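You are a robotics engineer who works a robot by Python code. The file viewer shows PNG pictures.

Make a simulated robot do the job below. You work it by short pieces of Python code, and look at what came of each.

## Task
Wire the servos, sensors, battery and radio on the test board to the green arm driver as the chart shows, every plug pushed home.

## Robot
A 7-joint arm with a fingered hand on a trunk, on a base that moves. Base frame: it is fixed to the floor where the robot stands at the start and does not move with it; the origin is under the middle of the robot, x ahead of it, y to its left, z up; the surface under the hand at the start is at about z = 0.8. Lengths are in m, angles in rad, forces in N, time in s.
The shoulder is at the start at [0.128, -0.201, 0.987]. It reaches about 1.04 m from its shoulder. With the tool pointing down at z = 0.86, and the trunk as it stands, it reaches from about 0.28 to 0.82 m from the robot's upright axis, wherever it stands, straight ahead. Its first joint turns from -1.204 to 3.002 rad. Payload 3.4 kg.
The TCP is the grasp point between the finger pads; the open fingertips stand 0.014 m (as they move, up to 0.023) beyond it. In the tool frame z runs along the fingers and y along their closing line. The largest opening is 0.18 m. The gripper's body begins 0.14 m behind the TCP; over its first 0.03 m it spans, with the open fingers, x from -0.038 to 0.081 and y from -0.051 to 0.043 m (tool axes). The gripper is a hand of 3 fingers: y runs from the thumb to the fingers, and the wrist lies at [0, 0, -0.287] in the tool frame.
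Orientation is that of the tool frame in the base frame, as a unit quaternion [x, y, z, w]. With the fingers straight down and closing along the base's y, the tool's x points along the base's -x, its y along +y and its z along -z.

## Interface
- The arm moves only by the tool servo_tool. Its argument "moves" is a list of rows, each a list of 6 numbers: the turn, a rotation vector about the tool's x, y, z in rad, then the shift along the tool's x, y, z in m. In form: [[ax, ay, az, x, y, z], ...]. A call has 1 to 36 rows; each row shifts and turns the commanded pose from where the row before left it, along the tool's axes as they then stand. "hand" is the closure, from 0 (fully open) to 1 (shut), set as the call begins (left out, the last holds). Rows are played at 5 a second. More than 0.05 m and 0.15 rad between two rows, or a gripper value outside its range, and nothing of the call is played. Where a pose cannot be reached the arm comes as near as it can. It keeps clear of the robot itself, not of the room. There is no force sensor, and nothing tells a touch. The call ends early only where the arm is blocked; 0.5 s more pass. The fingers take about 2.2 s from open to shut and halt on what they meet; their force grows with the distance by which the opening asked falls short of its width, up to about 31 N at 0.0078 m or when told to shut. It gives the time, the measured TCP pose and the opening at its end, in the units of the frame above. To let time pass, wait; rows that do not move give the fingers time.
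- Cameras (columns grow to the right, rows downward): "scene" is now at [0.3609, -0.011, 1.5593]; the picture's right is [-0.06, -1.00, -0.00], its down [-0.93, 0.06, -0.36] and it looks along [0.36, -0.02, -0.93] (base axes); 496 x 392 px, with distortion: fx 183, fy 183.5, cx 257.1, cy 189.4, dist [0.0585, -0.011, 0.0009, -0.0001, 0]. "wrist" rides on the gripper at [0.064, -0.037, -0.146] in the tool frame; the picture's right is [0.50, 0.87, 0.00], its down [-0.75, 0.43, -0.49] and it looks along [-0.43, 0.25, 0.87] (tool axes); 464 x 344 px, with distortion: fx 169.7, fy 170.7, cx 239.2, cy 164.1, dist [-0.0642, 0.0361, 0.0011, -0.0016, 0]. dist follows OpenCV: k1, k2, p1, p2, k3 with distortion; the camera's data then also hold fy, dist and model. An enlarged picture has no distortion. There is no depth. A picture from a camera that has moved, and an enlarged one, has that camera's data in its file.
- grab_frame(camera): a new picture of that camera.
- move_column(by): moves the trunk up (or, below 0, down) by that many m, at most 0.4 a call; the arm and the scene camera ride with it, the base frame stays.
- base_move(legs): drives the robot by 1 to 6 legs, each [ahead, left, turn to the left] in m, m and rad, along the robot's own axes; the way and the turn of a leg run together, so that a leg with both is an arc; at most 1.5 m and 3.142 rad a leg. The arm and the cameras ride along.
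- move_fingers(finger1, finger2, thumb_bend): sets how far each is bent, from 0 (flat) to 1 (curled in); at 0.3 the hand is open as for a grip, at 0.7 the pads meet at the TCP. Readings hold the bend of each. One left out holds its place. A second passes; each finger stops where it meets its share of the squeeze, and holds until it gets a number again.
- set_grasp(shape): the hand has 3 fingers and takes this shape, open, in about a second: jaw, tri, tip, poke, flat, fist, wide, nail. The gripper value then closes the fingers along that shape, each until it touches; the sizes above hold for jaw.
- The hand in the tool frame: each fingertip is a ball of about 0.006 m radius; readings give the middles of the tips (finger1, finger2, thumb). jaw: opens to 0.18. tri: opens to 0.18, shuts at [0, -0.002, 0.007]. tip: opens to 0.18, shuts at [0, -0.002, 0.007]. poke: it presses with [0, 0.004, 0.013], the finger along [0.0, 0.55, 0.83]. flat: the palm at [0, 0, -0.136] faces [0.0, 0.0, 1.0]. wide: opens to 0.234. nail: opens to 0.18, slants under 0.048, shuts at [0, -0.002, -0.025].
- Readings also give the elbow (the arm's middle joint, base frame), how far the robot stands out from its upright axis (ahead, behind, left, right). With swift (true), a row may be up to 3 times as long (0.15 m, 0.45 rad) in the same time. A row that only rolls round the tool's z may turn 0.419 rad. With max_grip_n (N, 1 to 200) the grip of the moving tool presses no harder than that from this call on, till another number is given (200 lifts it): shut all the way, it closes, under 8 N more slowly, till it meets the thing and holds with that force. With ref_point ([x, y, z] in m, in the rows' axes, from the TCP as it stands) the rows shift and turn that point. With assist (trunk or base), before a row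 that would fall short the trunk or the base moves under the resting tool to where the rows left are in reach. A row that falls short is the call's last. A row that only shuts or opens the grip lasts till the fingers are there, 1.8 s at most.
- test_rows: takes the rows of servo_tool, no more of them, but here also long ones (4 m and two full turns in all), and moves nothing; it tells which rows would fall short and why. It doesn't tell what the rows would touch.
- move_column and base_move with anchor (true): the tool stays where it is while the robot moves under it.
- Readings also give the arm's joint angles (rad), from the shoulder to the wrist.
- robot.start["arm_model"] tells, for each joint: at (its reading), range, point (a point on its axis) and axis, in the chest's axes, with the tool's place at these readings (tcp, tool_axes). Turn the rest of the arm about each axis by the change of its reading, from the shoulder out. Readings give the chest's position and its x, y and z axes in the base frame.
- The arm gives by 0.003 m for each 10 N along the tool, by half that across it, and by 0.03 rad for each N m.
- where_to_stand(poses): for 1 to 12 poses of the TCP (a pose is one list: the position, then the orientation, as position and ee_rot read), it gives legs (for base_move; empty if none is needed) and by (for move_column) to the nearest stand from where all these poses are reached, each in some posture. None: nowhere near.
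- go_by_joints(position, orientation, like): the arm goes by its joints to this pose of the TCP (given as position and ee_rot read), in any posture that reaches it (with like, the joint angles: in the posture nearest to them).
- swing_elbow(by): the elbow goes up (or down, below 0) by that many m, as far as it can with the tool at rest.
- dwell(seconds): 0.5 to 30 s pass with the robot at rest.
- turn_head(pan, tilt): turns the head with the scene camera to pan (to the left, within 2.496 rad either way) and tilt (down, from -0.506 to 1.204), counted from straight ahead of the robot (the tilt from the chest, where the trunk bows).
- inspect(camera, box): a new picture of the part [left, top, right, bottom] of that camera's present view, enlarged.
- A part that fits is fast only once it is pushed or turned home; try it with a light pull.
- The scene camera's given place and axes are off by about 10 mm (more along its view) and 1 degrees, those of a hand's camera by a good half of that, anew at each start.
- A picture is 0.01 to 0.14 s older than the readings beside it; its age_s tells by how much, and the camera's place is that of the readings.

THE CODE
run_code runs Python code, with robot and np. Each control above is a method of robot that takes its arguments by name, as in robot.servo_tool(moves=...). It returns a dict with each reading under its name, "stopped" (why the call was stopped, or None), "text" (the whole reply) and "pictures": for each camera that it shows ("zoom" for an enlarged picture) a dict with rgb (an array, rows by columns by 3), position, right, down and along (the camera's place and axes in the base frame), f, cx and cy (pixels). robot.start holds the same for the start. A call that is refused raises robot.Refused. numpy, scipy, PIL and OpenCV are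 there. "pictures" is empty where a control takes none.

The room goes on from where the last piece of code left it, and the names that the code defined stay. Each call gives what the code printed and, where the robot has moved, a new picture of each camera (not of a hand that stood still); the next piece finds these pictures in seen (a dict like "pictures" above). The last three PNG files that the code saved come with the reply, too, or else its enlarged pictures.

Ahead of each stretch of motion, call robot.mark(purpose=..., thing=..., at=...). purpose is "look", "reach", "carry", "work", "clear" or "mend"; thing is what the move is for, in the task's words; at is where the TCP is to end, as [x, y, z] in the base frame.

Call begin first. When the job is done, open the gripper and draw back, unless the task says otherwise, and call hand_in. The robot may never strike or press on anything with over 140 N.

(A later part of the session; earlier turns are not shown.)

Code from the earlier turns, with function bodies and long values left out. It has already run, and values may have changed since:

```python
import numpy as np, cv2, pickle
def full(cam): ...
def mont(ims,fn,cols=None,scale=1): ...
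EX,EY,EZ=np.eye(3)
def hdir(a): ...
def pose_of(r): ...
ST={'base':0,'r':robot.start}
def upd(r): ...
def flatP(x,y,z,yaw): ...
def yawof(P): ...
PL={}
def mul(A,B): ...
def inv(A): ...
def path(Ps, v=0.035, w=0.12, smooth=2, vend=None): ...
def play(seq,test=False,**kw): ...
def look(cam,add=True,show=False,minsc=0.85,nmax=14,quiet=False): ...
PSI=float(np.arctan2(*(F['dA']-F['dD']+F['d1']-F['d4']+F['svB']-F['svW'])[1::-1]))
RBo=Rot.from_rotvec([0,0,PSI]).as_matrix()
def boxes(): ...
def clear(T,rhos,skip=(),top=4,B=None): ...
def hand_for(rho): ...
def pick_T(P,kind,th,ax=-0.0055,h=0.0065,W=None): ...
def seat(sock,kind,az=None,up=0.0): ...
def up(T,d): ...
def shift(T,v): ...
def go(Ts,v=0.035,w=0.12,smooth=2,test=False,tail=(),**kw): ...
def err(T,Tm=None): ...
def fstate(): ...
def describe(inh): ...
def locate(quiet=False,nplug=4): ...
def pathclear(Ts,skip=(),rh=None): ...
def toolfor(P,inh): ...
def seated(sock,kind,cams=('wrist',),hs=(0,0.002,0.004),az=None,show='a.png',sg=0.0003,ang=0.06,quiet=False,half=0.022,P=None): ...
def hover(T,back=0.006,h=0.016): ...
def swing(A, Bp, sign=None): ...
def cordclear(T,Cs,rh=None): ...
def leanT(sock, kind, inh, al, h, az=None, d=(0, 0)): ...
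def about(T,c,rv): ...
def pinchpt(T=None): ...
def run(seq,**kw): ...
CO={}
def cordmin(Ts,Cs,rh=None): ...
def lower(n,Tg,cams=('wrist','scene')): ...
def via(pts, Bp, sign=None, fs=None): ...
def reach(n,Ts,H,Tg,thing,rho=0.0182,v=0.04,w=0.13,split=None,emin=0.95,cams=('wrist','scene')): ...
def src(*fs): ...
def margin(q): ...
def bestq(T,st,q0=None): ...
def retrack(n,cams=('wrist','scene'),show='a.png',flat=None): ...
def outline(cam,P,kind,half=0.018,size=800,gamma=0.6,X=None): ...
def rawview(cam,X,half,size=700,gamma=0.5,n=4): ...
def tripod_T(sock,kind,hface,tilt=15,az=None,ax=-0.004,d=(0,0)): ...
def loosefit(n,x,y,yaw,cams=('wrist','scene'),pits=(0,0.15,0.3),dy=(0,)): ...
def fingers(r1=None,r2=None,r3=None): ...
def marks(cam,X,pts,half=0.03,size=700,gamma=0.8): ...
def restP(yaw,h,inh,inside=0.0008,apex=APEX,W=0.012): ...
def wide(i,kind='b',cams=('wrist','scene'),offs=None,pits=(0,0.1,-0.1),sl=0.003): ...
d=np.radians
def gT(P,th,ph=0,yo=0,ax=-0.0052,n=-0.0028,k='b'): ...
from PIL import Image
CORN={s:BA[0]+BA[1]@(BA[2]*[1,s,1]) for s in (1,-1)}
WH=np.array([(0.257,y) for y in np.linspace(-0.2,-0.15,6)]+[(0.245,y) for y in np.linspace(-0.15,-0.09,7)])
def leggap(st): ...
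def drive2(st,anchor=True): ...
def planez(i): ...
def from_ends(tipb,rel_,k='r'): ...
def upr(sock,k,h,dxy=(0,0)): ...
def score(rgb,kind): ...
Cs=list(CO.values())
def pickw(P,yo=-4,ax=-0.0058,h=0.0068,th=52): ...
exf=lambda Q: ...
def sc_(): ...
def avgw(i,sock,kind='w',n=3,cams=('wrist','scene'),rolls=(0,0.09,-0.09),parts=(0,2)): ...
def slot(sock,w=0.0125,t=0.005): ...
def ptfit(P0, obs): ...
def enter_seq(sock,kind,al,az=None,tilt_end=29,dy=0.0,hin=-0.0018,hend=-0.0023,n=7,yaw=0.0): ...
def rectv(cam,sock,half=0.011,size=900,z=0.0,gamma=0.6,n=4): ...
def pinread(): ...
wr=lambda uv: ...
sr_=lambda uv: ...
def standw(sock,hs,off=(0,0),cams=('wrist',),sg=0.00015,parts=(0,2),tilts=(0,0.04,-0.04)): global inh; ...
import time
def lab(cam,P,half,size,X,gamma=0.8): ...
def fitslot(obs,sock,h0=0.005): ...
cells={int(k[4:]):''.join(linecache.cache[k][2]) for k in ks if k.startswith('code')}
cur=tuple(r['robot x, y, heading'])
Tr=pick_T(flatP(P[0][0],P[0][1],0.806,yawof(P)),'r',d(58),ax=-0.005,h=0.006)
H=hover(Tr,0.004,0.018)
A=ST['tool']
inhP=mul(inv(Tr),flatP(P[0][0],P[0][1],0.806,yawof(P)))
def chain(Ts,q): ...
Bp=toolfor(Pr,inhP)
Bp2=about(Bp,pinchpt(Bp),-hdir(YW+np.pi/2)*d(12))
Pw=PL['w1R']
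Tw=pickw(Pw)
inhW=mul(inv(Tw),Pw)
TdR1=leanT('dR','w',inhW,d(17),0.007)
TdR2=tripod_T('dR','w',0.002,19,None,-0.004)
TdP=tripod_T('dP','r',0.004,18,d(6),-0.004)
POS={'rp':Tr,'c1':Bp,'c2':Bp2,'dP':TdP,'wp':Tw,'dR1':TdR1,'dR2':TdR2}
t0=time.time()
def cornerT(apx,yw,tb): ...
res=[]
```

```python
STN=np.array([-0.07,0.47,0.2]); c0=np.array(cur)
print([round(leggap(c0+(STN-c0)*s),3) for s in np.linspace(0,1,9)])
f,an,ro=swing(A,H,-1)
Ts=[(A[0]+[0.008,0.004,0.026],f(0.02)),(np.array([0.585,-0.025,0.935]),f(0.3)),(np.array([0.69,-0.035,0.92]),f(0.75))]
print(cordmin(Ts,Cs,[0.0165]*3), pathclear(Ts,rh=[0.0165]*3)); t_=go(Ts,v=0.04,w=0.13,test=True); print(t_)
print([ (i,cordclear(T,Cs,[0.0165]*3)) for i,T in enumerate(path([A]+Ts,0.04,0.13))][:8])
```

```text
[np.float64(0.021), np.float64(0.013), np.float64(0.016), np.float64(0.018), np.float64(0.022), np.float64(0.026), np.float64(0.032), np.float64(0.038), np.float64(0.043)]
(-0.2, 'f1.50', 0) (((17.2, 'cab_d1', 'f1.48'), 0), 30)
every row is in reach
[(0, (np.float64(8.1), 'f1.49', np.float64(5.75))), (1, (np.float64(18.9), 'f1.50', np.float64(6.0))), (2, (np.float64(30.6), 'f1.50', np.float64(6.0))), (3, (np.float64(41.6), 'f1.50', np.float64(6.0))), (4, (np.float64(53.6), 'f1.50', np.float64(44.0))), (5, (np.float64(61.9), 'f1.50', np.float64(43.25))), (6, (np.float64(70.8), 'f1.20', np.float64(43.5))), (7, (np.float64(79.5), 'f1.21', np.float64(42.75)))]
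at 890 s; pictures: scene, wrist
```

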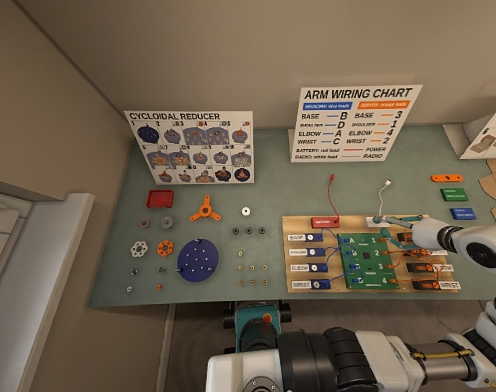

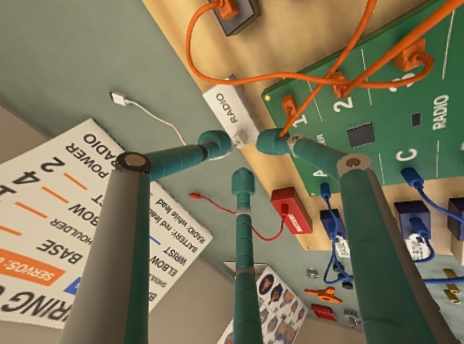

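```python
MID=np.array([-0.065,0.372,0.174]); print([round(leggap(a+(b-a)*s),3) for a,b in ((c0,MID),(MID,STN)) for s in np.linspace(0,1,5)])
def drive3(sts,anchor=False):
    c=np.array(ST['r']['robot x, y, heading']); legs=[]
    for st in sts:
        th=st[2]-c[2]; a=c[2]+th/2; D=np.array(st[:2])-c[:2]; v=np.array([[np.cos(a),np.sin(a)],[-np.sin(a),np.cos(a)]])@D/np.sinc(th/2/np.pi); legs.append([float(v[0]),float(v[1]),float(th)]); c=np.array(st)
    r0=pose_of(ST['r']); T0=ST['tool']; r=upd(robot.base_move(legs=legs,anchor=anchor)); r1=pose_of(r); dR=r1[1]@r0[1].T
    ST['cmd']=(ST['cmd'][0]+r1[0]-r0[0],dR@ST['cmd'][1]); ST['tool']=(T0[0]+r1[0]-r0[0],dR@T0[1])
    print('legs',np.round(legs,3).tolist(),'base',r['robot x, y, heading'],'t',r['clock'],r['stopped'],'tool moved',((r1[0]-r0[0])*1e3).round(1),r['joint angles'],r['elbow'])
robot.mark(purpose='reach',thing='free plug of the red battery lead',at=[float(x) for x in Tr[0]])
go(Ts,v=0.04,w=0.13,hand=hand_for(0.0165),max_grip_n=7)
drive3([MID,STN]); locate(); look('scene',add=False,quiet=False); fstate(); print(ST['tool'][0])
r=ST['r']; cur=tuple(r['robot x, y, heading']); ch=(np.array(r['chest position']),np.array(r['chest axes']).T)
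```

```text
[np.float64(0.021), np.float64(0.024), np.float64(0.03), np.float64(0.04), np.float64(0.05), np.float64(0.05), np.float64(0.046), np.float64(0.043), np.float64(0.043), np.float64(0.043)]
rows 19 t 893.9 read-cmd mm [-8.   2.4 -8. ] mrad [-6.  5. -2.] gap 0.0215 bend [0.65, 0.65, 0.65] elbow z 1.0486
legs [[-0.041, 0.028, 0.0], [0.013, 0.097, 0.026]] base [-0.067, 0.4667, 0.199] t 896.2 None tool moved [-39.1 138.5   0.7] [-0.34, 1.74, 1.166, 1.702, -1.691, 1.599, -0.698] [0.2387, -0.0562, 1.0483]
locate 2 ['batT', 'ch2', 'ch3', 'radT', 'ch5', 'ch4', 'r1R'] rms 0.43 sd [0.3  0.25 0.13] vis-read mm [ 1.2  0.1 -0.8] mrad [ 3. -0. -0.]
scene 2 feat; pnp rms 0.14 d [-1.4 -0.8 -1.9  0.1 -0.1 -0.1]
t 896.2 bend [0.65, 0.65, 0.65] rho [17.2, 16.8, 18.1] lat [-0.2, 0.8, 0.5] z [6.6 6.6 9.2]
[0.6508 0.1011 0.9202]
at 896 s; pictures: scene, wrist, 11907_zoom.png, 11908_zoom.png, 11909_zoom.png
```

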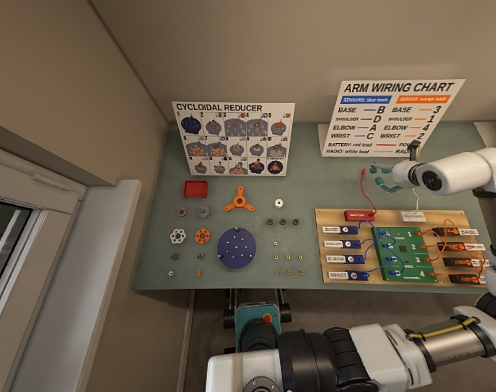

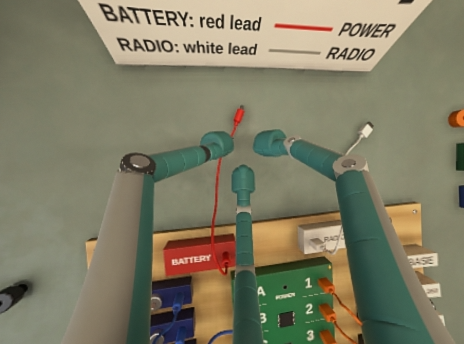

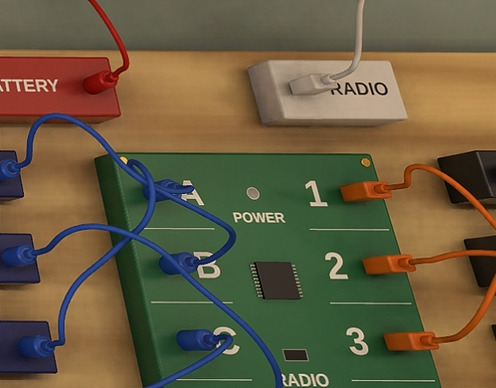

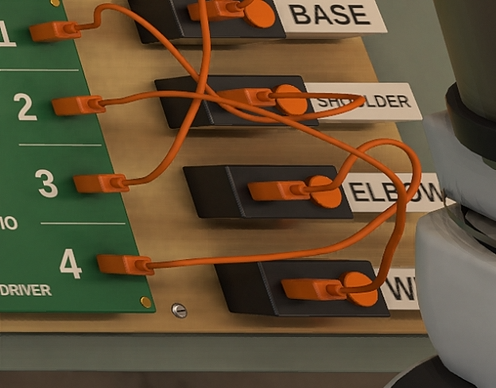

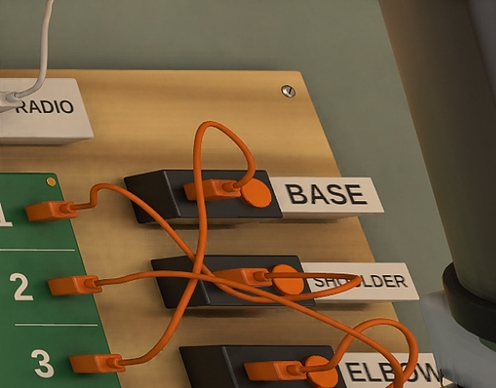

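```python
ST['parts']=(0,2); Ps,h=seated('rad','w',cams=('wrist','scene'),hs=(0,0.001,0.003),show=None)
mont([outline('wrist',seat('rad','w'),'w',0.022,600,gamma=1.1),outline('scene',seat('rad','w'),'w',0.022,600,gamma=1.1)],'b.png')
P=loosefit('r1R',0.7167,0.0938,-0.29,pits=(0,0.08))
pW=full('wrist'); FS=full('scene'); Image.fromarray(cv2.resize(pW['rgb'],None,fx=2.5,fy=2.5,interpolation=cv2.INTER_CUBIC)).save('c.png')
```

```text
rad seated: face h mm -0.26 off [ 0.37 -0.42] tilt/yaw [1.3 0.6 1.9] [175, 140] scores [(186, np.float64(-0.3)), (186, np.float64(-0.3)), (185, np.float64(-0.3))]
r1R [0.7172 0.0937 0.8055] yaw -0.309 pitch -8.9 [164, 148] [261, 260]
at 896 s; pictures: b.png, a.png, c.png
```

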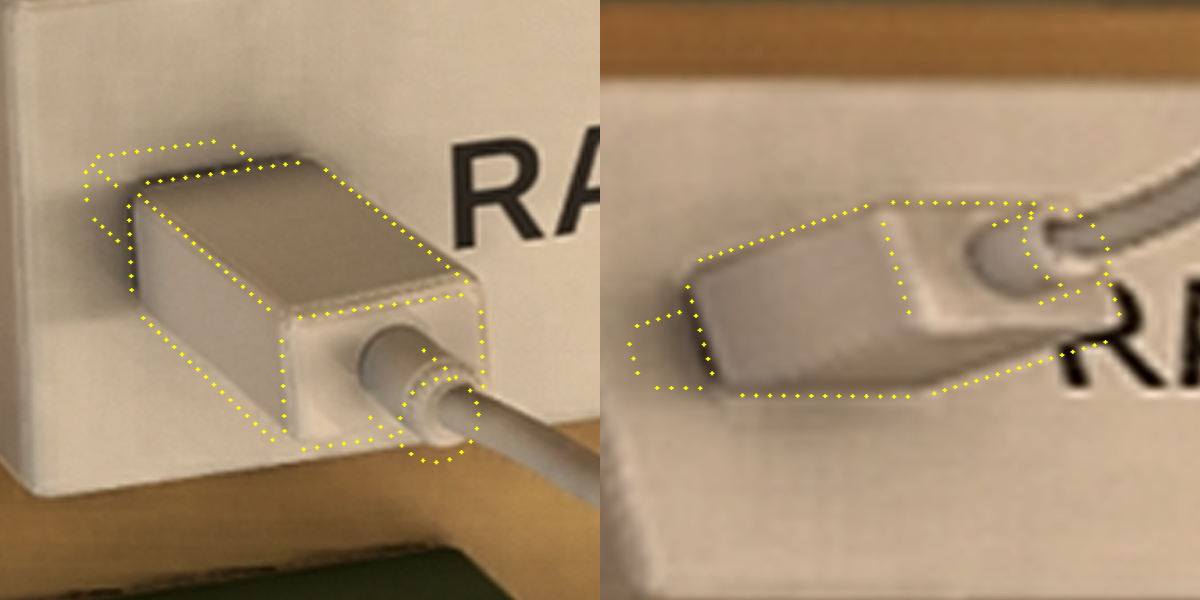

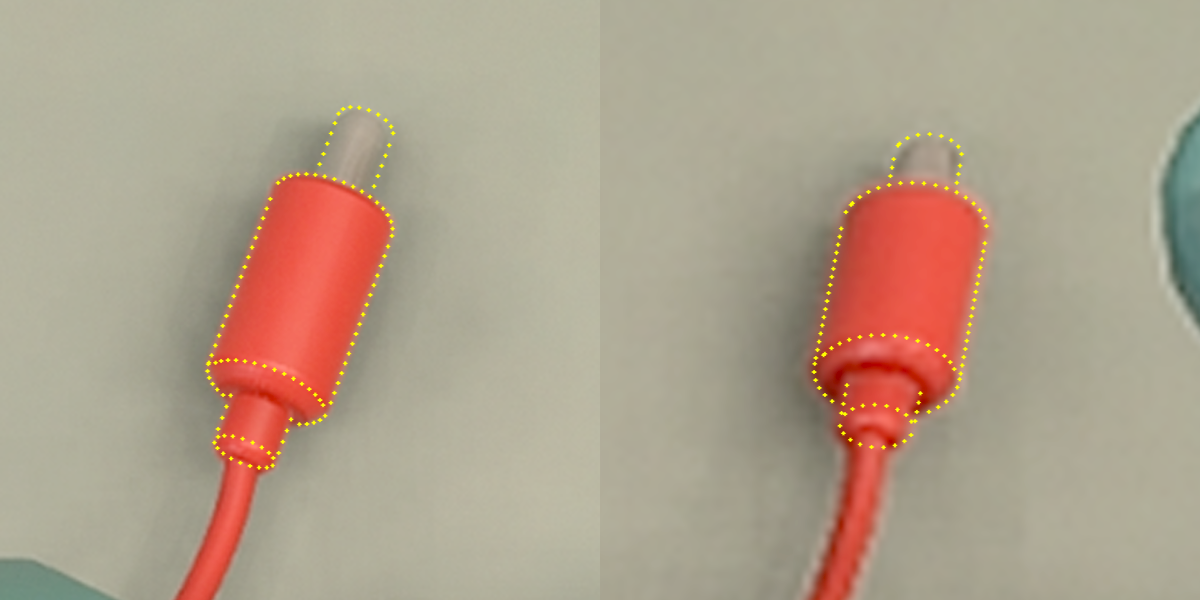

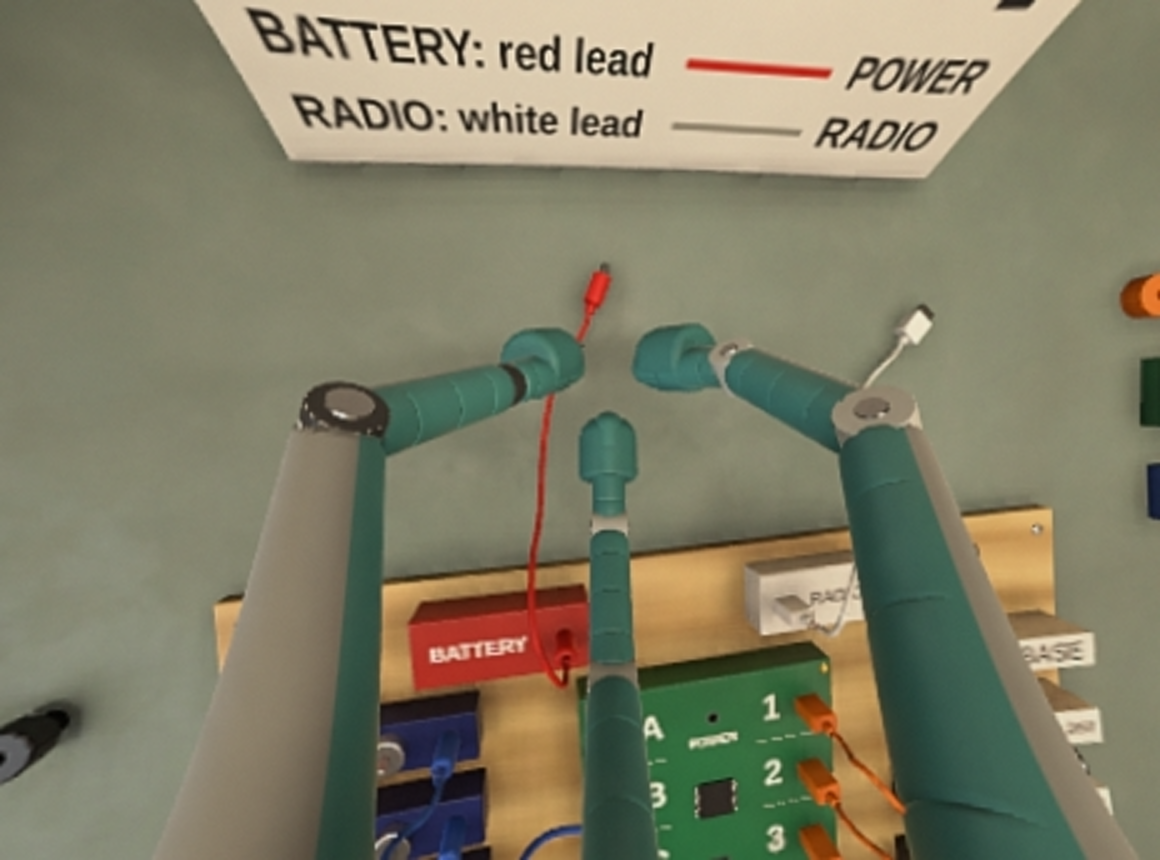

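```python
P=PL['r1R']; Tr=pick_T(flatP(P[0][0],P[0][1],0.806,yawof(P)),'r',d(60),ax=-0.0055,h=0.007); H=hover(Tr,0.004,0.018); A=ST['tool']; f,an,ro=swing(A,H,-1); print(np.degrees([an,ro]))
Ts=[(H[0]+[-0.018,0.002,0.035],f(0.8)),H]
print(cordmin(Ts,Cs,[0.0165]*3), pathclear(Ts,rh=[0.0165]*3), clear(Tr,[0.0165]*3)); t_=go(Ts+[Tr],v=0.03,w=0.13,test=True); print(t_)
if t_.startswith('every') and abs(ro)<1.5:
    reach('r1R',Ts,H,Tr,'free plug of the red battery lead',rho=0.0165,v=0.03); print(ST['r']['joint angles'],ST['r']['elbow'])
    P=PL['r1R']; P=loosefit('r1R',P[0][0],P[0][1],yawof(P),pits=(0,0.08,0.16))
```

```text
[  3.5818 -37.9183]
(15.0, 'f2.0', 10) (((8.5, 'r1R', 'f2.0'), 12), 13) [(0.4, 'table', 'f2.0'), (2.6, 'r1R', 'f2.0'), (58.3, 'chart', 'f1.47'), (93.7, 'cab_bat', 'palm')]
every row is in reach
rows 8 t 898.2 read-cmd mm [-9.2  0.5 -7.3] mrad [-1.  7. -2.] gap 0.0215 bend [0.65, 0.65, 0.65] elbow z 1.0499
locate 0 ['ch2', 'ch3', 'ch5', 'ch4', 'r1R'] rms 0.69 sd [0.64 0.33 0.45] vis-read mm [ 1.7  0.7 -2.5] mrad [-1. -2. -2.]
tool-aim mm [-0.73 -1.3  -1.02] mrad [ 4.  4. -0.]
t 898.2 bend [0.65, 0.65, 0.65] rho [17.2, 16.8, 18.1] lat [-0.2, 0.8, 0.5] z [6.6 6.6 9.2]
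r1R moved [-0.1 -0.1  0.4] yaw -0.332 pitch -9.7 roll -0.0 [122, 32] 124
tips in plug mm [[5.4, -0.9, 31.7], [-14.6, -15.7, 15.1], [-13.3, 14.4, 13.3]]
[-0.463, 1.813, 1.019, 1.632, -1.766, 1.351, -1.306] [0.2643, -0.0412, 1.0499]
r1R [0.717  0.094  0.8066] yaw -0.343 pitch -10.8 [128, 41] [134, 132, 131]
at 898 s; pictures: scene, wrist, a.png
```

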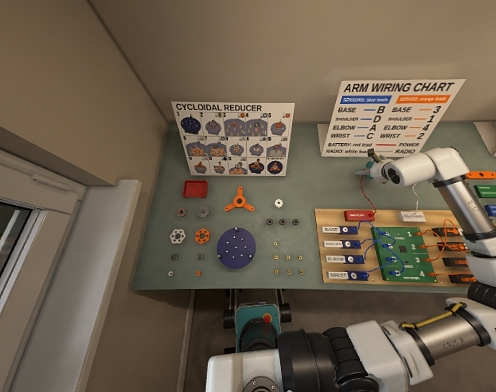

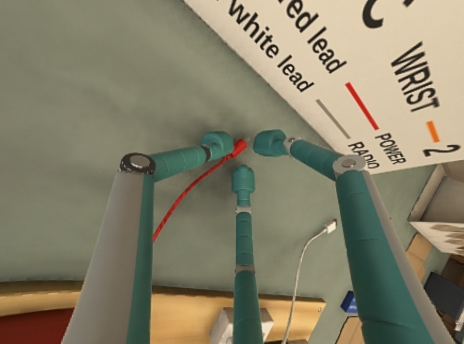

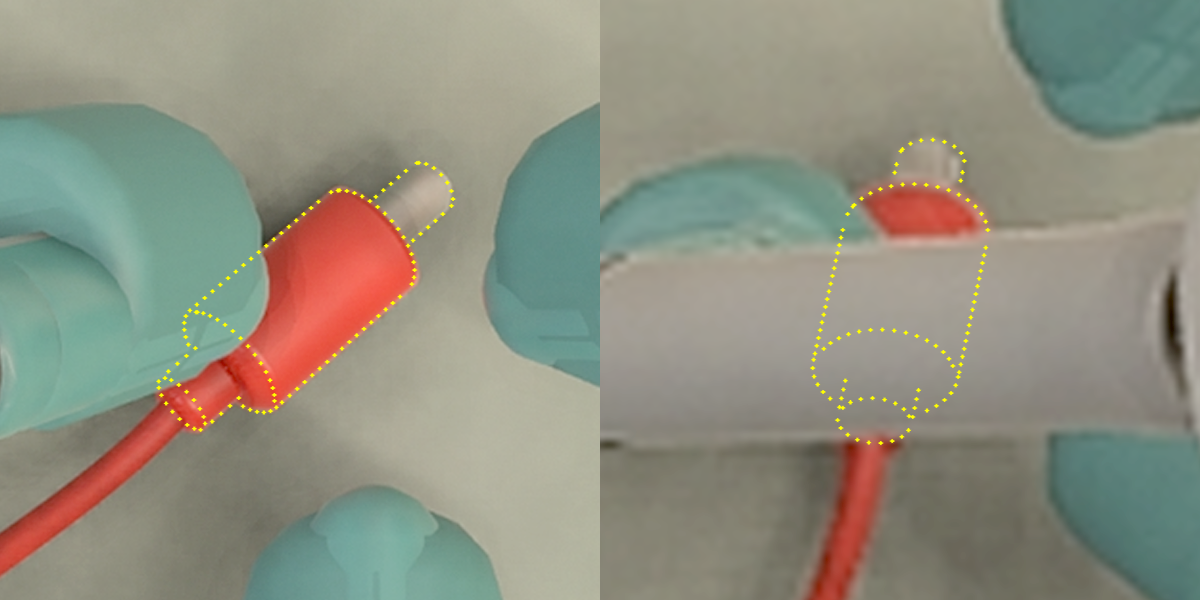

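```python
P=PL['r1R']; Tg=gT(P,50,0,0,ax=-0.0055,n=-0.0015,k='r'); print(clear(Tg,[0.0165]*3),np.degrees(np.arccos(-Tg[1][2,2])))
Z0=ST['err'][0][2]; t_=go([hover(Tg,0.0005,0.005),Tg],v=0.006,w=0.06,smooth=1,test=True); print(t_)
if t_.startswith('every'):
    q=lower('r1R',Tg); print('give',round((ST['err'][0][2]-Z0)*1e3,1),q.round(1))
    P=PL['r1R']; mont([outline('wrist',P,'r',0.024,700),rawview('scene',P[0],0.03,700,gamma=0.8,n=2)],'a.png')
```

```text
[(-0.5, 'table', 'f2.0'), (2.0, 'r1R', 'f1.0'), (57.9, 'chart', 'f1.47'), (94.5, 'board', 'f2.30')] 29.23465027918333
every row is in reach
rows 5 t 899.5 read-cmd mm [-8.6  0.  -7.8] mrad [-2. -0. -3.] gap 0.0214 bend [0.65, 0.65, 0.65] elbow z 1.0536
locate 0 ['ch2', 'ch3', 'ch4', 'ch5', 'r1R'] rms 0.37 sd [0.56 0.28 0.39] vis-read mm [1.8 1.5 0. ] mrad [ 0. -1. -0.]
tool-aim mm [0.76 0.36 1.97] mrad [ 1. -7.  0.]
t 899.5 bend [0.65, 0.65, 0.65] rho [17.2, 16.8, 16.7] lat [-0.2, 0.8, -0.3] z [6.6 6.6 7.1]
r1R moved [-0.2  0.1  0.2] yaw -0.337 pitch -9.9 roll -0.0 [155, 21] 132
tips in plug mm [[13.1, 0.7, 15.9], [-7.2, -13.5, -0.9], [-6.4, 14.9, -0.9]]
tips over table [20.1  7.2  7. ]
give -0.6 [[ 13.1   0.7  15.9]
 [ -7.2 -13.5  -0.9]
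 [ -6.4  14.9  -0.9]]
at 900 s; pictures: scene, wrist, a.png
```

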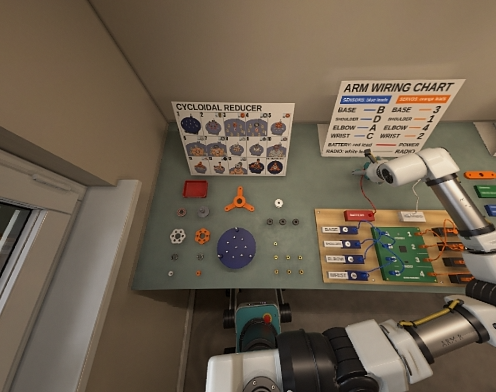

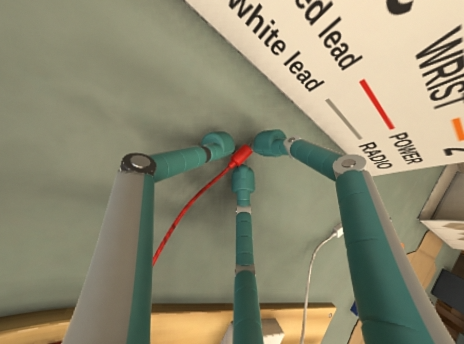

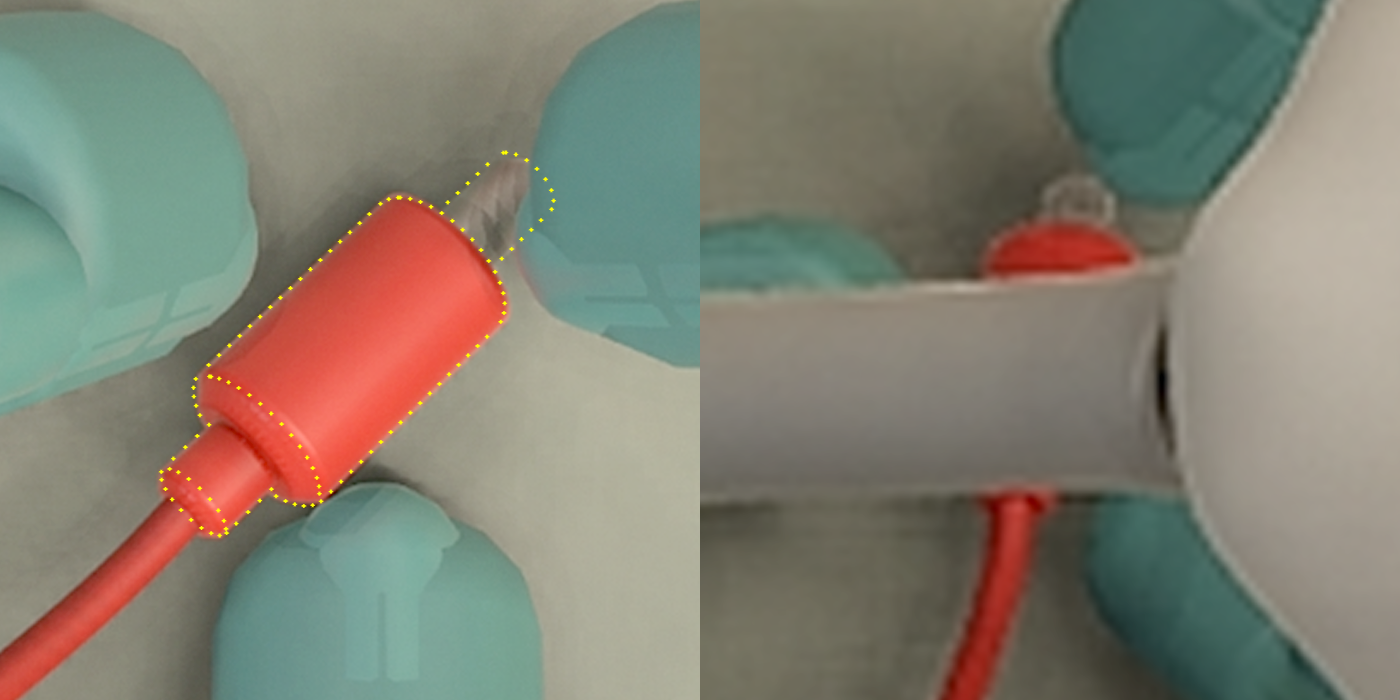

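```python
Z0=ST['err'][0][2]; A=ST['tool']; lP=PL['r1R'][1][:,1]
run([shift(A,-lP*0.0004-EZ*0.0009),shift(A,-lP*0.0006-EZ*0.0017)]); print('give',round((ST['err'][0][2]-Z0)*1e3,1))
locate(); look('scene',add=False,quiet=True); fstate(); retrack('r1R'); P=PL['r1R']
mont([outline('wrist',P,'r',0.024,700),rawview('scene',P[0],0.03,700,gamma=0.8,n=2)],'a.png')
```

```text
rows 2 t 900.5 read-cmd mm [-8.4  1.9 -6.5] mrad [-1. -3. -5.] gap 0.0226 bend [0.65, 0.66, 0.65] elbow z 1.0482
give 1.3
locate 0 ['ch2', 'ch3', 'ch4', 'ch5', 'r1R'] rms 0.34 sd [0.56 0.28 0.39] vis-read mm [ 1.7  0.2 -0.1] mrad [ 2. -0.  2.]
t 900.5 bend [0.65, 0.66, 0.65] rho [17.2, 16.1, 16.7] lat [-0.2, 0.3, -0.3] z [6.6 6.7 7.1]
r1R moved [-0.1 -0.   0.1] yaw -0.334 pitch -9.5 roll -0.0 [149, 23] 128
tips in plug mm [[13.3, 0.6, 15.1], [-6.6, -13.2, -1.2], [-6.3, 14.9, -1.5]]
at 901 s; pictures: scene, wrist, a.png
```

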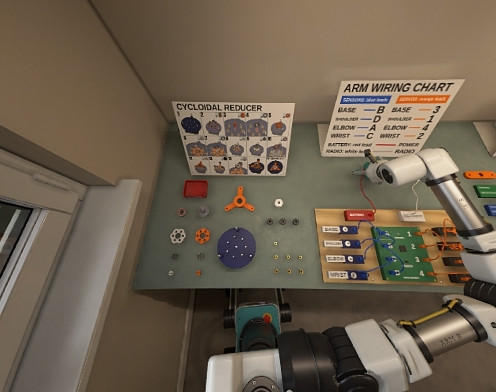

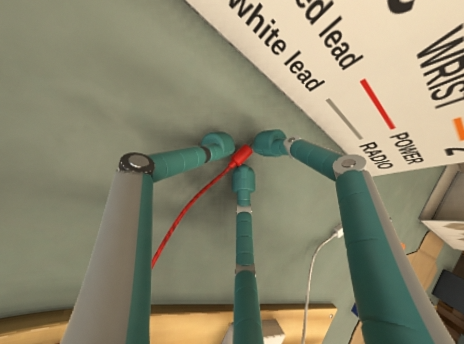

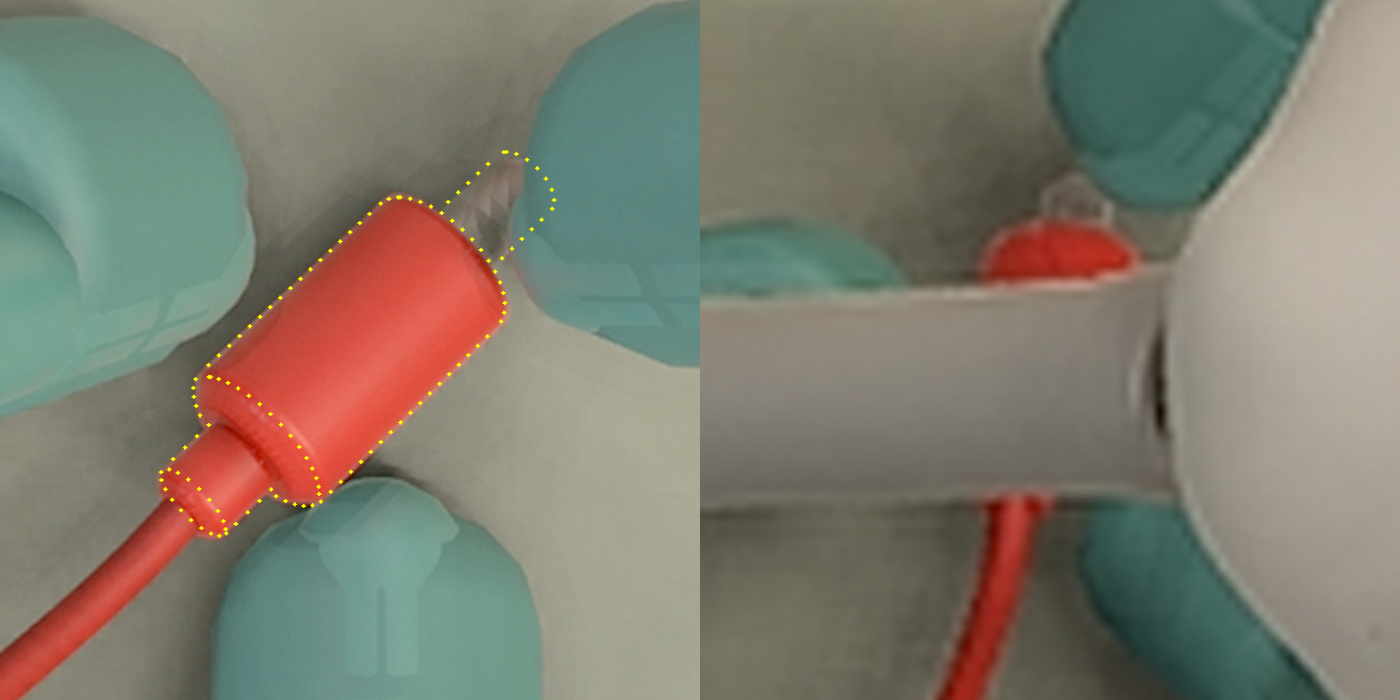

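```python
play([ST['cmd']],max_grip_n=6); fingers(None,0.0098,0.0098); print('give',round((ST['err'][0][2]-Z0)*1e3,1)); locate(nplug=0); look('scene',add=False,quiet=True)
P=PL.pop('r1R'); inh=wide(mul(inv(ST['tool']),P),'r',cams=('wrist',),offs=[(0,0,0),(0,0.001,0),(0,-0.001,0),(0.001,0,0),(-0.001,0,0)],pits=(0,0.08,-0.08,0.16,-0.16)); describe(inh)
P=mul(ST['tool'],inh); print(P[0],np.degrees(np.arcsin(P[1][2,0]))); mont([rawview('scene',P[0],0.03,700,gamma=0.8,n=2),outline('wrist',P,'r',0.024,700)],'a.png')
```

```text
rows 1 t 900.9 read-cmd mm [-8.5  1.8 -6.2] mrad [ 0. -2. -2.] gap 0.0219 bend [0.65, 0.65, 0.65] elbow z 1.0482
read-cmd [-9.3  1.5 -6.6] None
t 902.3 bend [0.65, 0.67, 0.67] rho [17.2, 11.6, 11.9] lat [-0.2, -1.4, -0.2] z [6.6 7.6 7.7]
give 1.2
locate 0 ['ch3'] rms 0.03 sd [1.77 1.22 1.93] vis-read mm [ 1.4  0.5 -0.3] mrad [-1.  1. -1.]
[(70, [-0.7, -0.1, 2.0], [96]), (67, [-0.7, -0.1, 2.1], [96]), (67, [-0.5, -0.2, 1.8], [98]), (67, [-0.8, 0.1, 2.3], [93]), (67, [-0.8, -0.0, 2.2], [99])]
theta 49.2 z in plug [ 0.65  0.01 -0.76] tips in plug mm [[12.5, 0.5, 13.1], [-3.2, -10.7, -1.9], [-4.6, 10.3, -3.0]]
[0.7165 0.0941 0.809 ] -11.34057295159938
at 902 s; pictures: scene, wrist, a.png
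```

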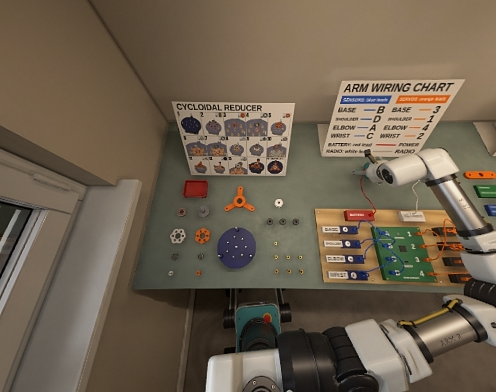

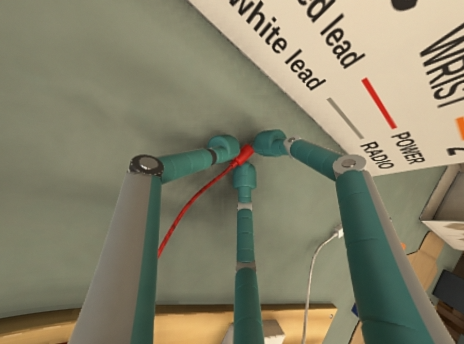

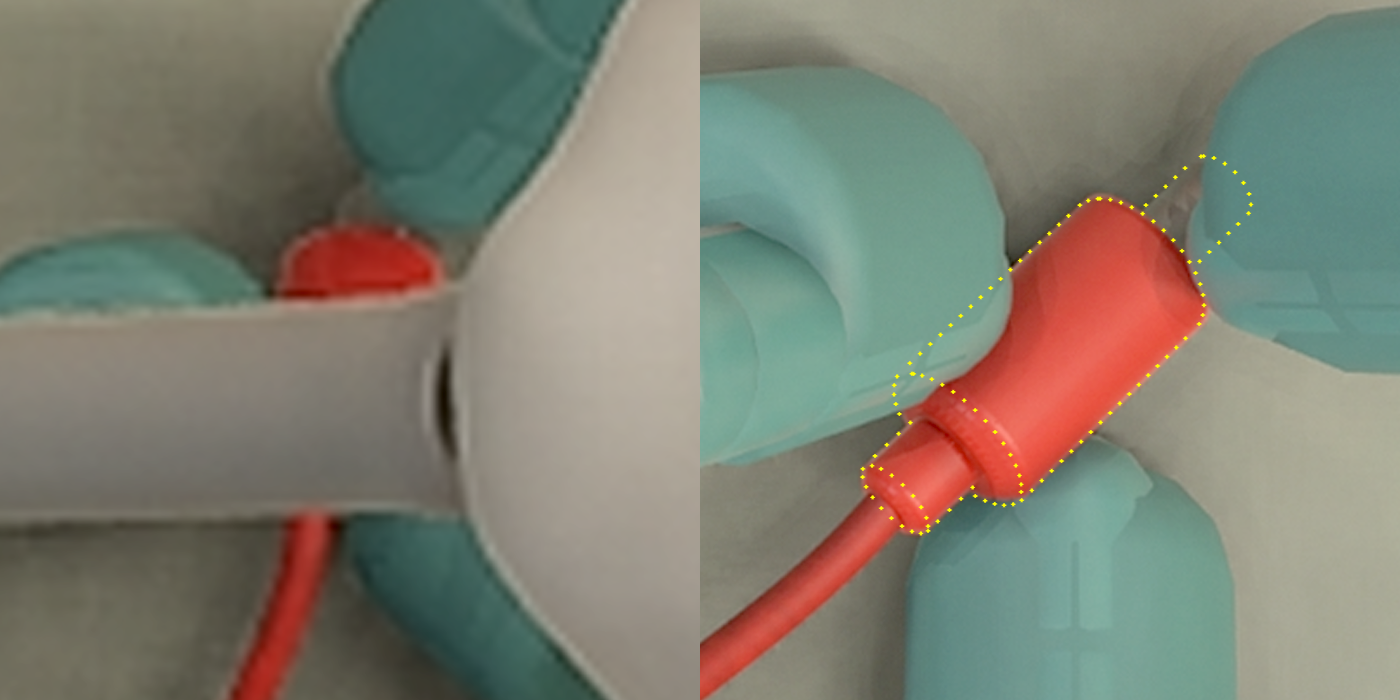

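```python
inh=shift(inh,EZ*0.0014); inh=planez(inh); describe(inh)
YW=PSI+d(-131); APX=CORN[1]+RBo@np.array([-0.0006,-0.0006,0]); u=hdir(YW); l=hdir(YW+np.pi/2)
Pr=restP(YW,0.007,inh,apex=APX); Pr=about(Pr,Pr[0],Pr[1][:,1]*d(4)); Bp=toolfor(Pr,inh); print(np.degrees(np.arccos(-Bp[1][2,2])),bestq(Bp,cur))
c=mul(ST['tool'],inh)[0]
Ts=via([tuple(c+[-0.003,0.001,0.016]),(0.67,0.14,0.86),(0.59,0.215,0.872),tuple(Pr[0]+[0.012,0.012,0.010])],Bp,sign=1,fs=[0.02,0.3,0.78,0.97])
Cs2=[v for k,v in CO.items() if k!='r1']
print(cordmin(Ts,Cs2), pathclear(Ts)); t_=go(Ts,v=0.028,w=0.1,test=True); print(t_,len(path([ST['tool']]+Ts,0.028,0.1)))
q=chain(Ts,np.array(ST['r']['joint angles']))
```

```text
theta 49.2 z in plug [ 0.65  0.   -0.76] tips in plug mm [[11.6, 0.6, 14.1], [-4.1, -10.7, -0.8], [-5.5, 10.2, -2.0]]
36.8461779531363 (np.float64(0.055225128138375525), array([-0.4322,  2.3774,  0.6908,  1.5362, -1.2175,  1.9481,  0.7117]), array([0.3671, 0.0933, 1.1691]))
swing, roll [52. 94.]
(35.8, 'f1.50', 25) (((6.3, 'table', 'th.0'), 0), 30)
every row is in reach 21
[0.71  0.096 0.833] [-0.48  1.86  1.    1.59 -1.75  1.35 -1.24] 0.0 [ 0.28 -0.04  1.06]
[0.668 0.142 0.869] [-0.43  2.08  0.95  1.53 -1.61  1.62 -0.67] 0.0 [0.32 0.01 1.12]
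[0.592 0.219 0.881] [-0.48  2.4   0.85  1.4  -1.32  1.9   0.27] 0.0 [0.38 0.11 1.17]
[0.531 0.206 0.87 ] [-0.42  2.41  0.69  1.5  -1.2   1.94  0.65] 0.0 [0.37 0.1  1.18]
[0.519 0.194 0.86 ] [-0.38  2.42  0.6   1.54 -1.17  1.89  0.69] 0.0 [0.36 0.1  1.18]
at 902 s; pictures: scene, wrist
```

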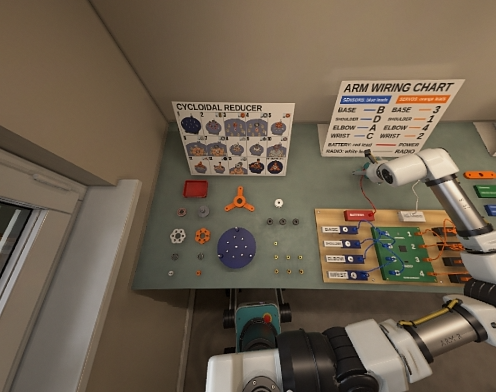

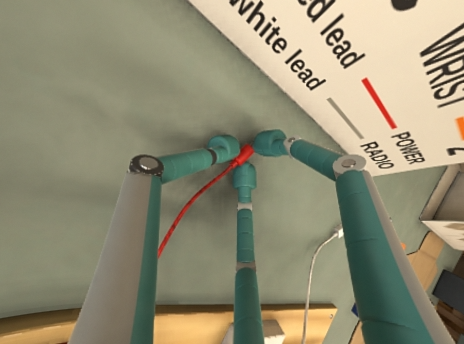

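```python
robot.mark(purpose='carry',thing='plug of the red lead, by the battery corner, to POWER',at=[float(x) for x in Bp[0]])
seq=path([ST['tool']]+Ts,0.028,0.1); A=ST['tool']
run([up(A,0.004),up(A,0.011)]+seq[1:3]); fstate(); locate(); look('scene',add=False,quiet=True)
inh=wide(inh,'r',offs=[(0,0,0),(0,0.001,0),(0,-0.001,0),(0,0,-0.001),(0,0,0.001)],pits=(0,0.1,-0.1,0.2,-0.2)); describe(inh)
P=mul(ST['tool'],inh); print(P[0],np.degrees(np.arcsin(P[1][2,0]))); mont([rawview('scene',P[0],0.03,700,gamma=0.8,n=2),outline('wrist',P,'r',0.024,700)],'a.png')
```

```text
rows 4 t 903.8 read-cmd mm [-7.5  1.6 -9.2] mrad [-5.  4. -4.] gap 0.0091 bend [0.65, 0.67, 0.67] elbow z 1.075
t 903.8 bend [0.65, 0.67, 0.67] rho [17.2, 12.9, 11.9] lat [-0.2, 1.1, -0.2] z [6.6 9.  7.7]
locate 0 ['ch2', 'ch3', 'ch5', 'ch4', 'radT'] rms 0.37 sd [0.56 0.33 0.61] vis-read mm [ 1.3 -0.7 -0.9] mrad [ 1.  2. -0.]
[(111, [-0.1, -1.3, -2.2], [84, 58]), (109, [-0.2, -1.2, -2.1], [86, 50]), (108, [0.1, -1.4, -2.6], [86, 55]), (108, [-0.0, -1.3, -2.3], [85, 56]), (108, [-0.0, -1.4, -2.3], [83, 51])]
theta 52.6 z in plug [ 0.61  0.04 -0.79] tips in plug mm [[12.5, 2.5, 15.6], [-4.8, -9.6, -1.2], [-6.0, 11.2, 0.6]]
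[0.7009 0.1071 0.8297] -10.937781247793705
at 904 s; pictures: scene, wrist, a.png
```

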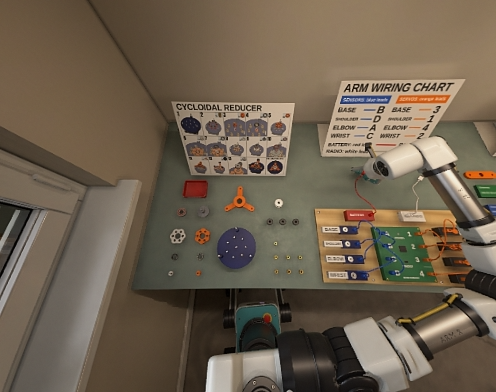

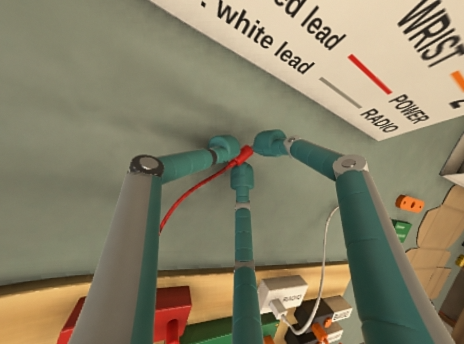

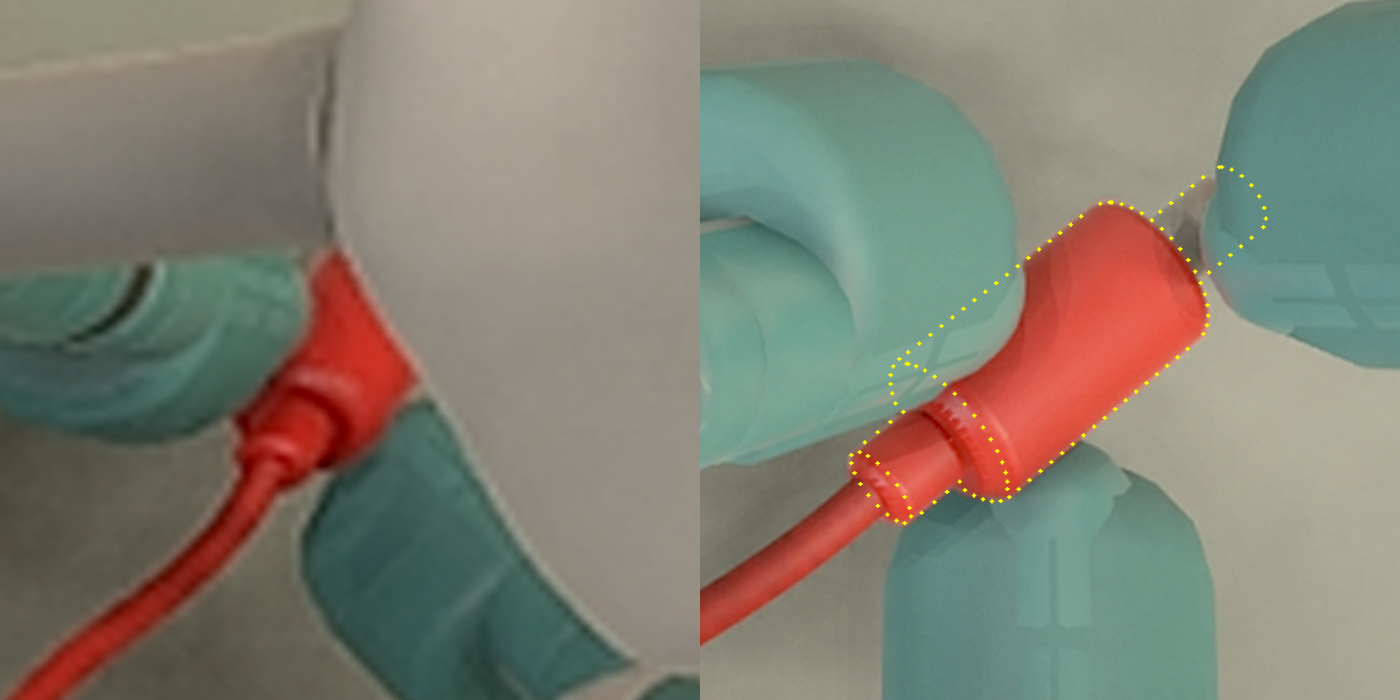

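```python
inh=planez(inh); Pr=restP(YW,0.007,inh,apex=APX); Pr=about(Pr,Pr[0],Pr[1][:,1]*d(3)); Bp=toolfor(Pr,inh); print(np.degrees(np.arccos(-Bp[1][2,2])),bestq(Bp,cur))
Ts=via([(0.665,0.145,0.862),(0.59,0.213,0.872),tuple(Pr[0]+[0.012,0.012,0.010])],Bp,sign=1,fs=[0.25,0.76,0.97])
print(cordmin(Ts,Cs2), pathclear(Ts)); t_=go(Ts,v=0.028,w=0.1,test=True); print(t_,len(path([ST['tool']]+Ts,0.028,0.1)))
edge=[CORN[1]+RBo@np.array([-t,0,0]) for t in np.arange(0,0.03,0.002)]+[CORN[1]+RBo@np.array([0,-t,0]) for t in np.arange(0,0.03,0.002)]
im0=marks('scene',CORN[1]+RBo@np.array([-0.01,-0.01,0]),edge,0.025,700)
if t_.startswith('every'):
    go(Ts,v=0.028,w=0.1); fstate(); locate(); look('scene',add=False,quiet=True); err(Bp); print(ST['r']['joint angles'])
    inh=wide(inh,'r',offs=[(0,0,0),(0,0.001,0),(0,-0.001,0),(0,0,-0.001)],pits=(0,0.1,-0.1,0.2,-0.2)); describe(inh)
    P=mul(ST['tool'],inh); print('apex in plug',((APX-P[0])@P[1]*1e3).round(1),'pitch',np.degrees(np.arcsin(P[1][2,0])).round(1))
    mont([im0,marks('wrist',APX,edge,0.035,700)],'b.png')
```

```text
34.35812420616691 (np.float64(0.05962207113133175), array([-0.4199,  2.3393,  0.7155,  1.5503, -1.2291,  1.9435,  0.6414]), array([0.36  , 0.0811, 1.1657]))
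swing, roll [44. 80.]
(37.1, 'f1.50', 21) (((9.8, 'battery', 'f2.0'), 26), 27)
every row is in reach 18
rows 18 t 908.0 read-cmd mm [-7.6  2.8 -8.5] mrad [-6.  6. -5.] gap 0.0092 bend [0.65, 0.67, 0.68] elbow z 1.1754
t 908.0 bend [0.65, 0.67, 0.68] rho [17.2, 12.9, 11.9] lat [-0.2, 1.1, -0.2] z [6.6 9.  7.7]
locate 2 ['batT', 'snlB', 'snlS', 'snlE'] rms 0.35 sd [0.21 0.27 0.22] vis-read mm [-0.   0.4 -0.1] mrad [ 1.  1. -1.]
tool-aim mm [-1.48  2.24  1.45] mrad [-9.  4.  0.]
[-0.377, 2.365, 0.672, 1.576, -1.197, 1.93, 0.656]
[(93, [-0.1, 0.1, -0.1], [64, 51]), (93, [-0.1, 0.1, -0.0], [67, 49]), (92, [-0.1, 0.1, -0.1], [68, 50]), (91, [-0.1, 0.1, -0.0], [66, 48]), (90, [-0.1, 0.1, -0.0], [65, 51])]
theta 53.4 z in plug [ 0.6   0.03 -0.8 ] tips in plug mm [[12.9, 2.1, 15.5], [-4.9, -9.6, -1.1], [-5.6, 11.2, 0.7]]
apex in plug [ -4.7   3.2 -14.4] pitch -1.7
at 908 s; pictures: scene, wrist, a.png, b.png
```

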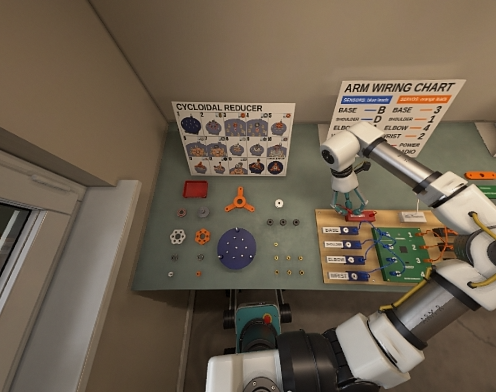

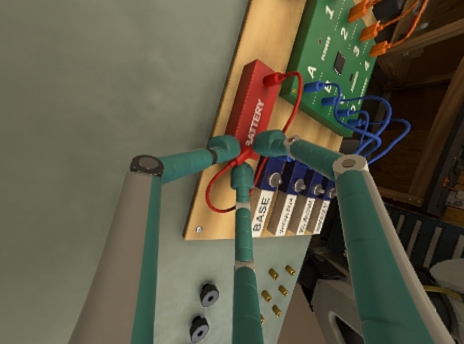

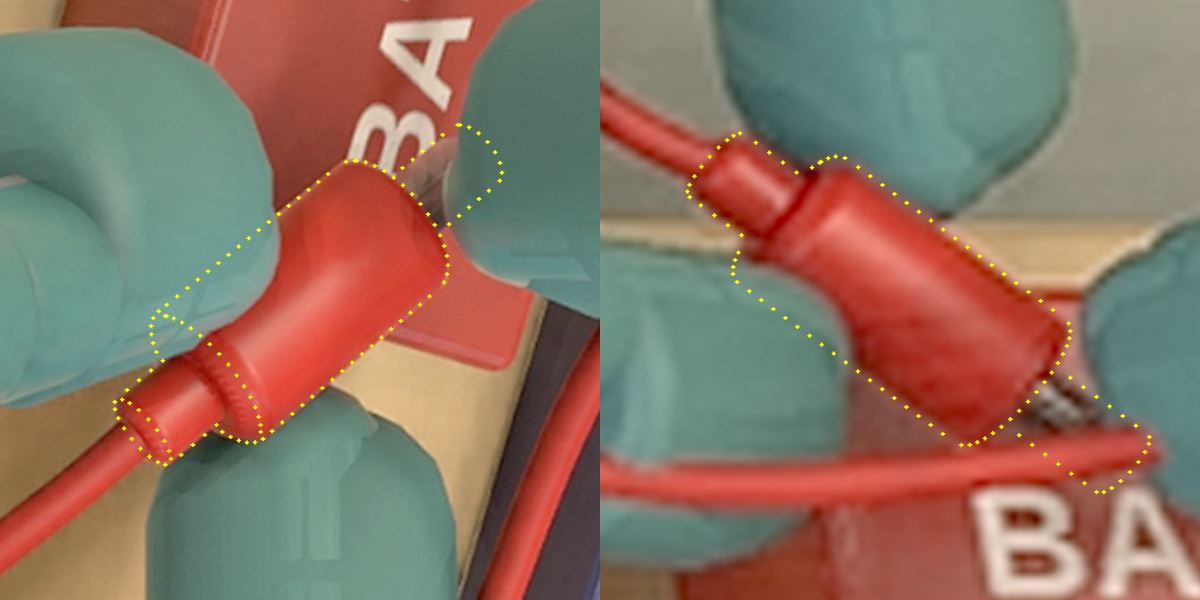

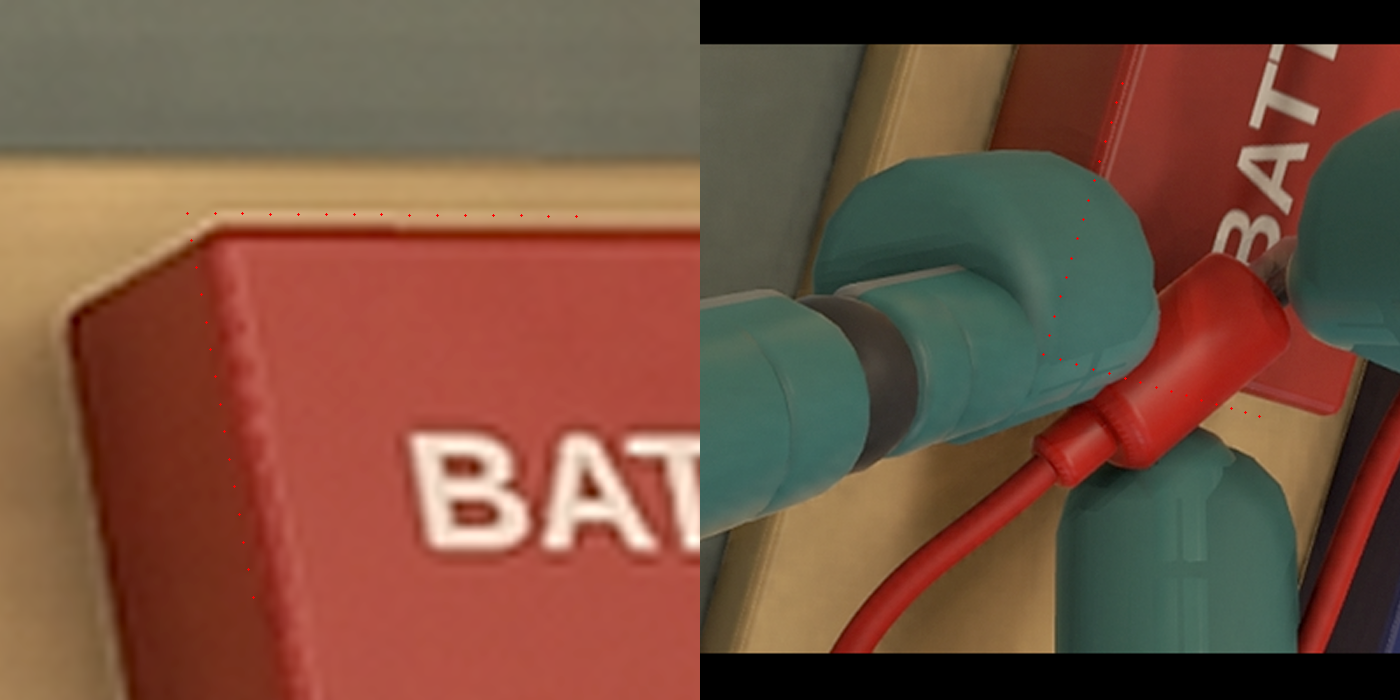

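```python
X=np.array([0.52,0.185,0.86]); mont([rawview('scene',X,0.085,800,gamma=0.8,n=2),np.array(Image.fromarray(full('wrist')['rgb'][40:260,140:360]).resize((800,800),Image.BICUBIC))],'a.png')
```

```text
at 908 s; pictures: a.png
```

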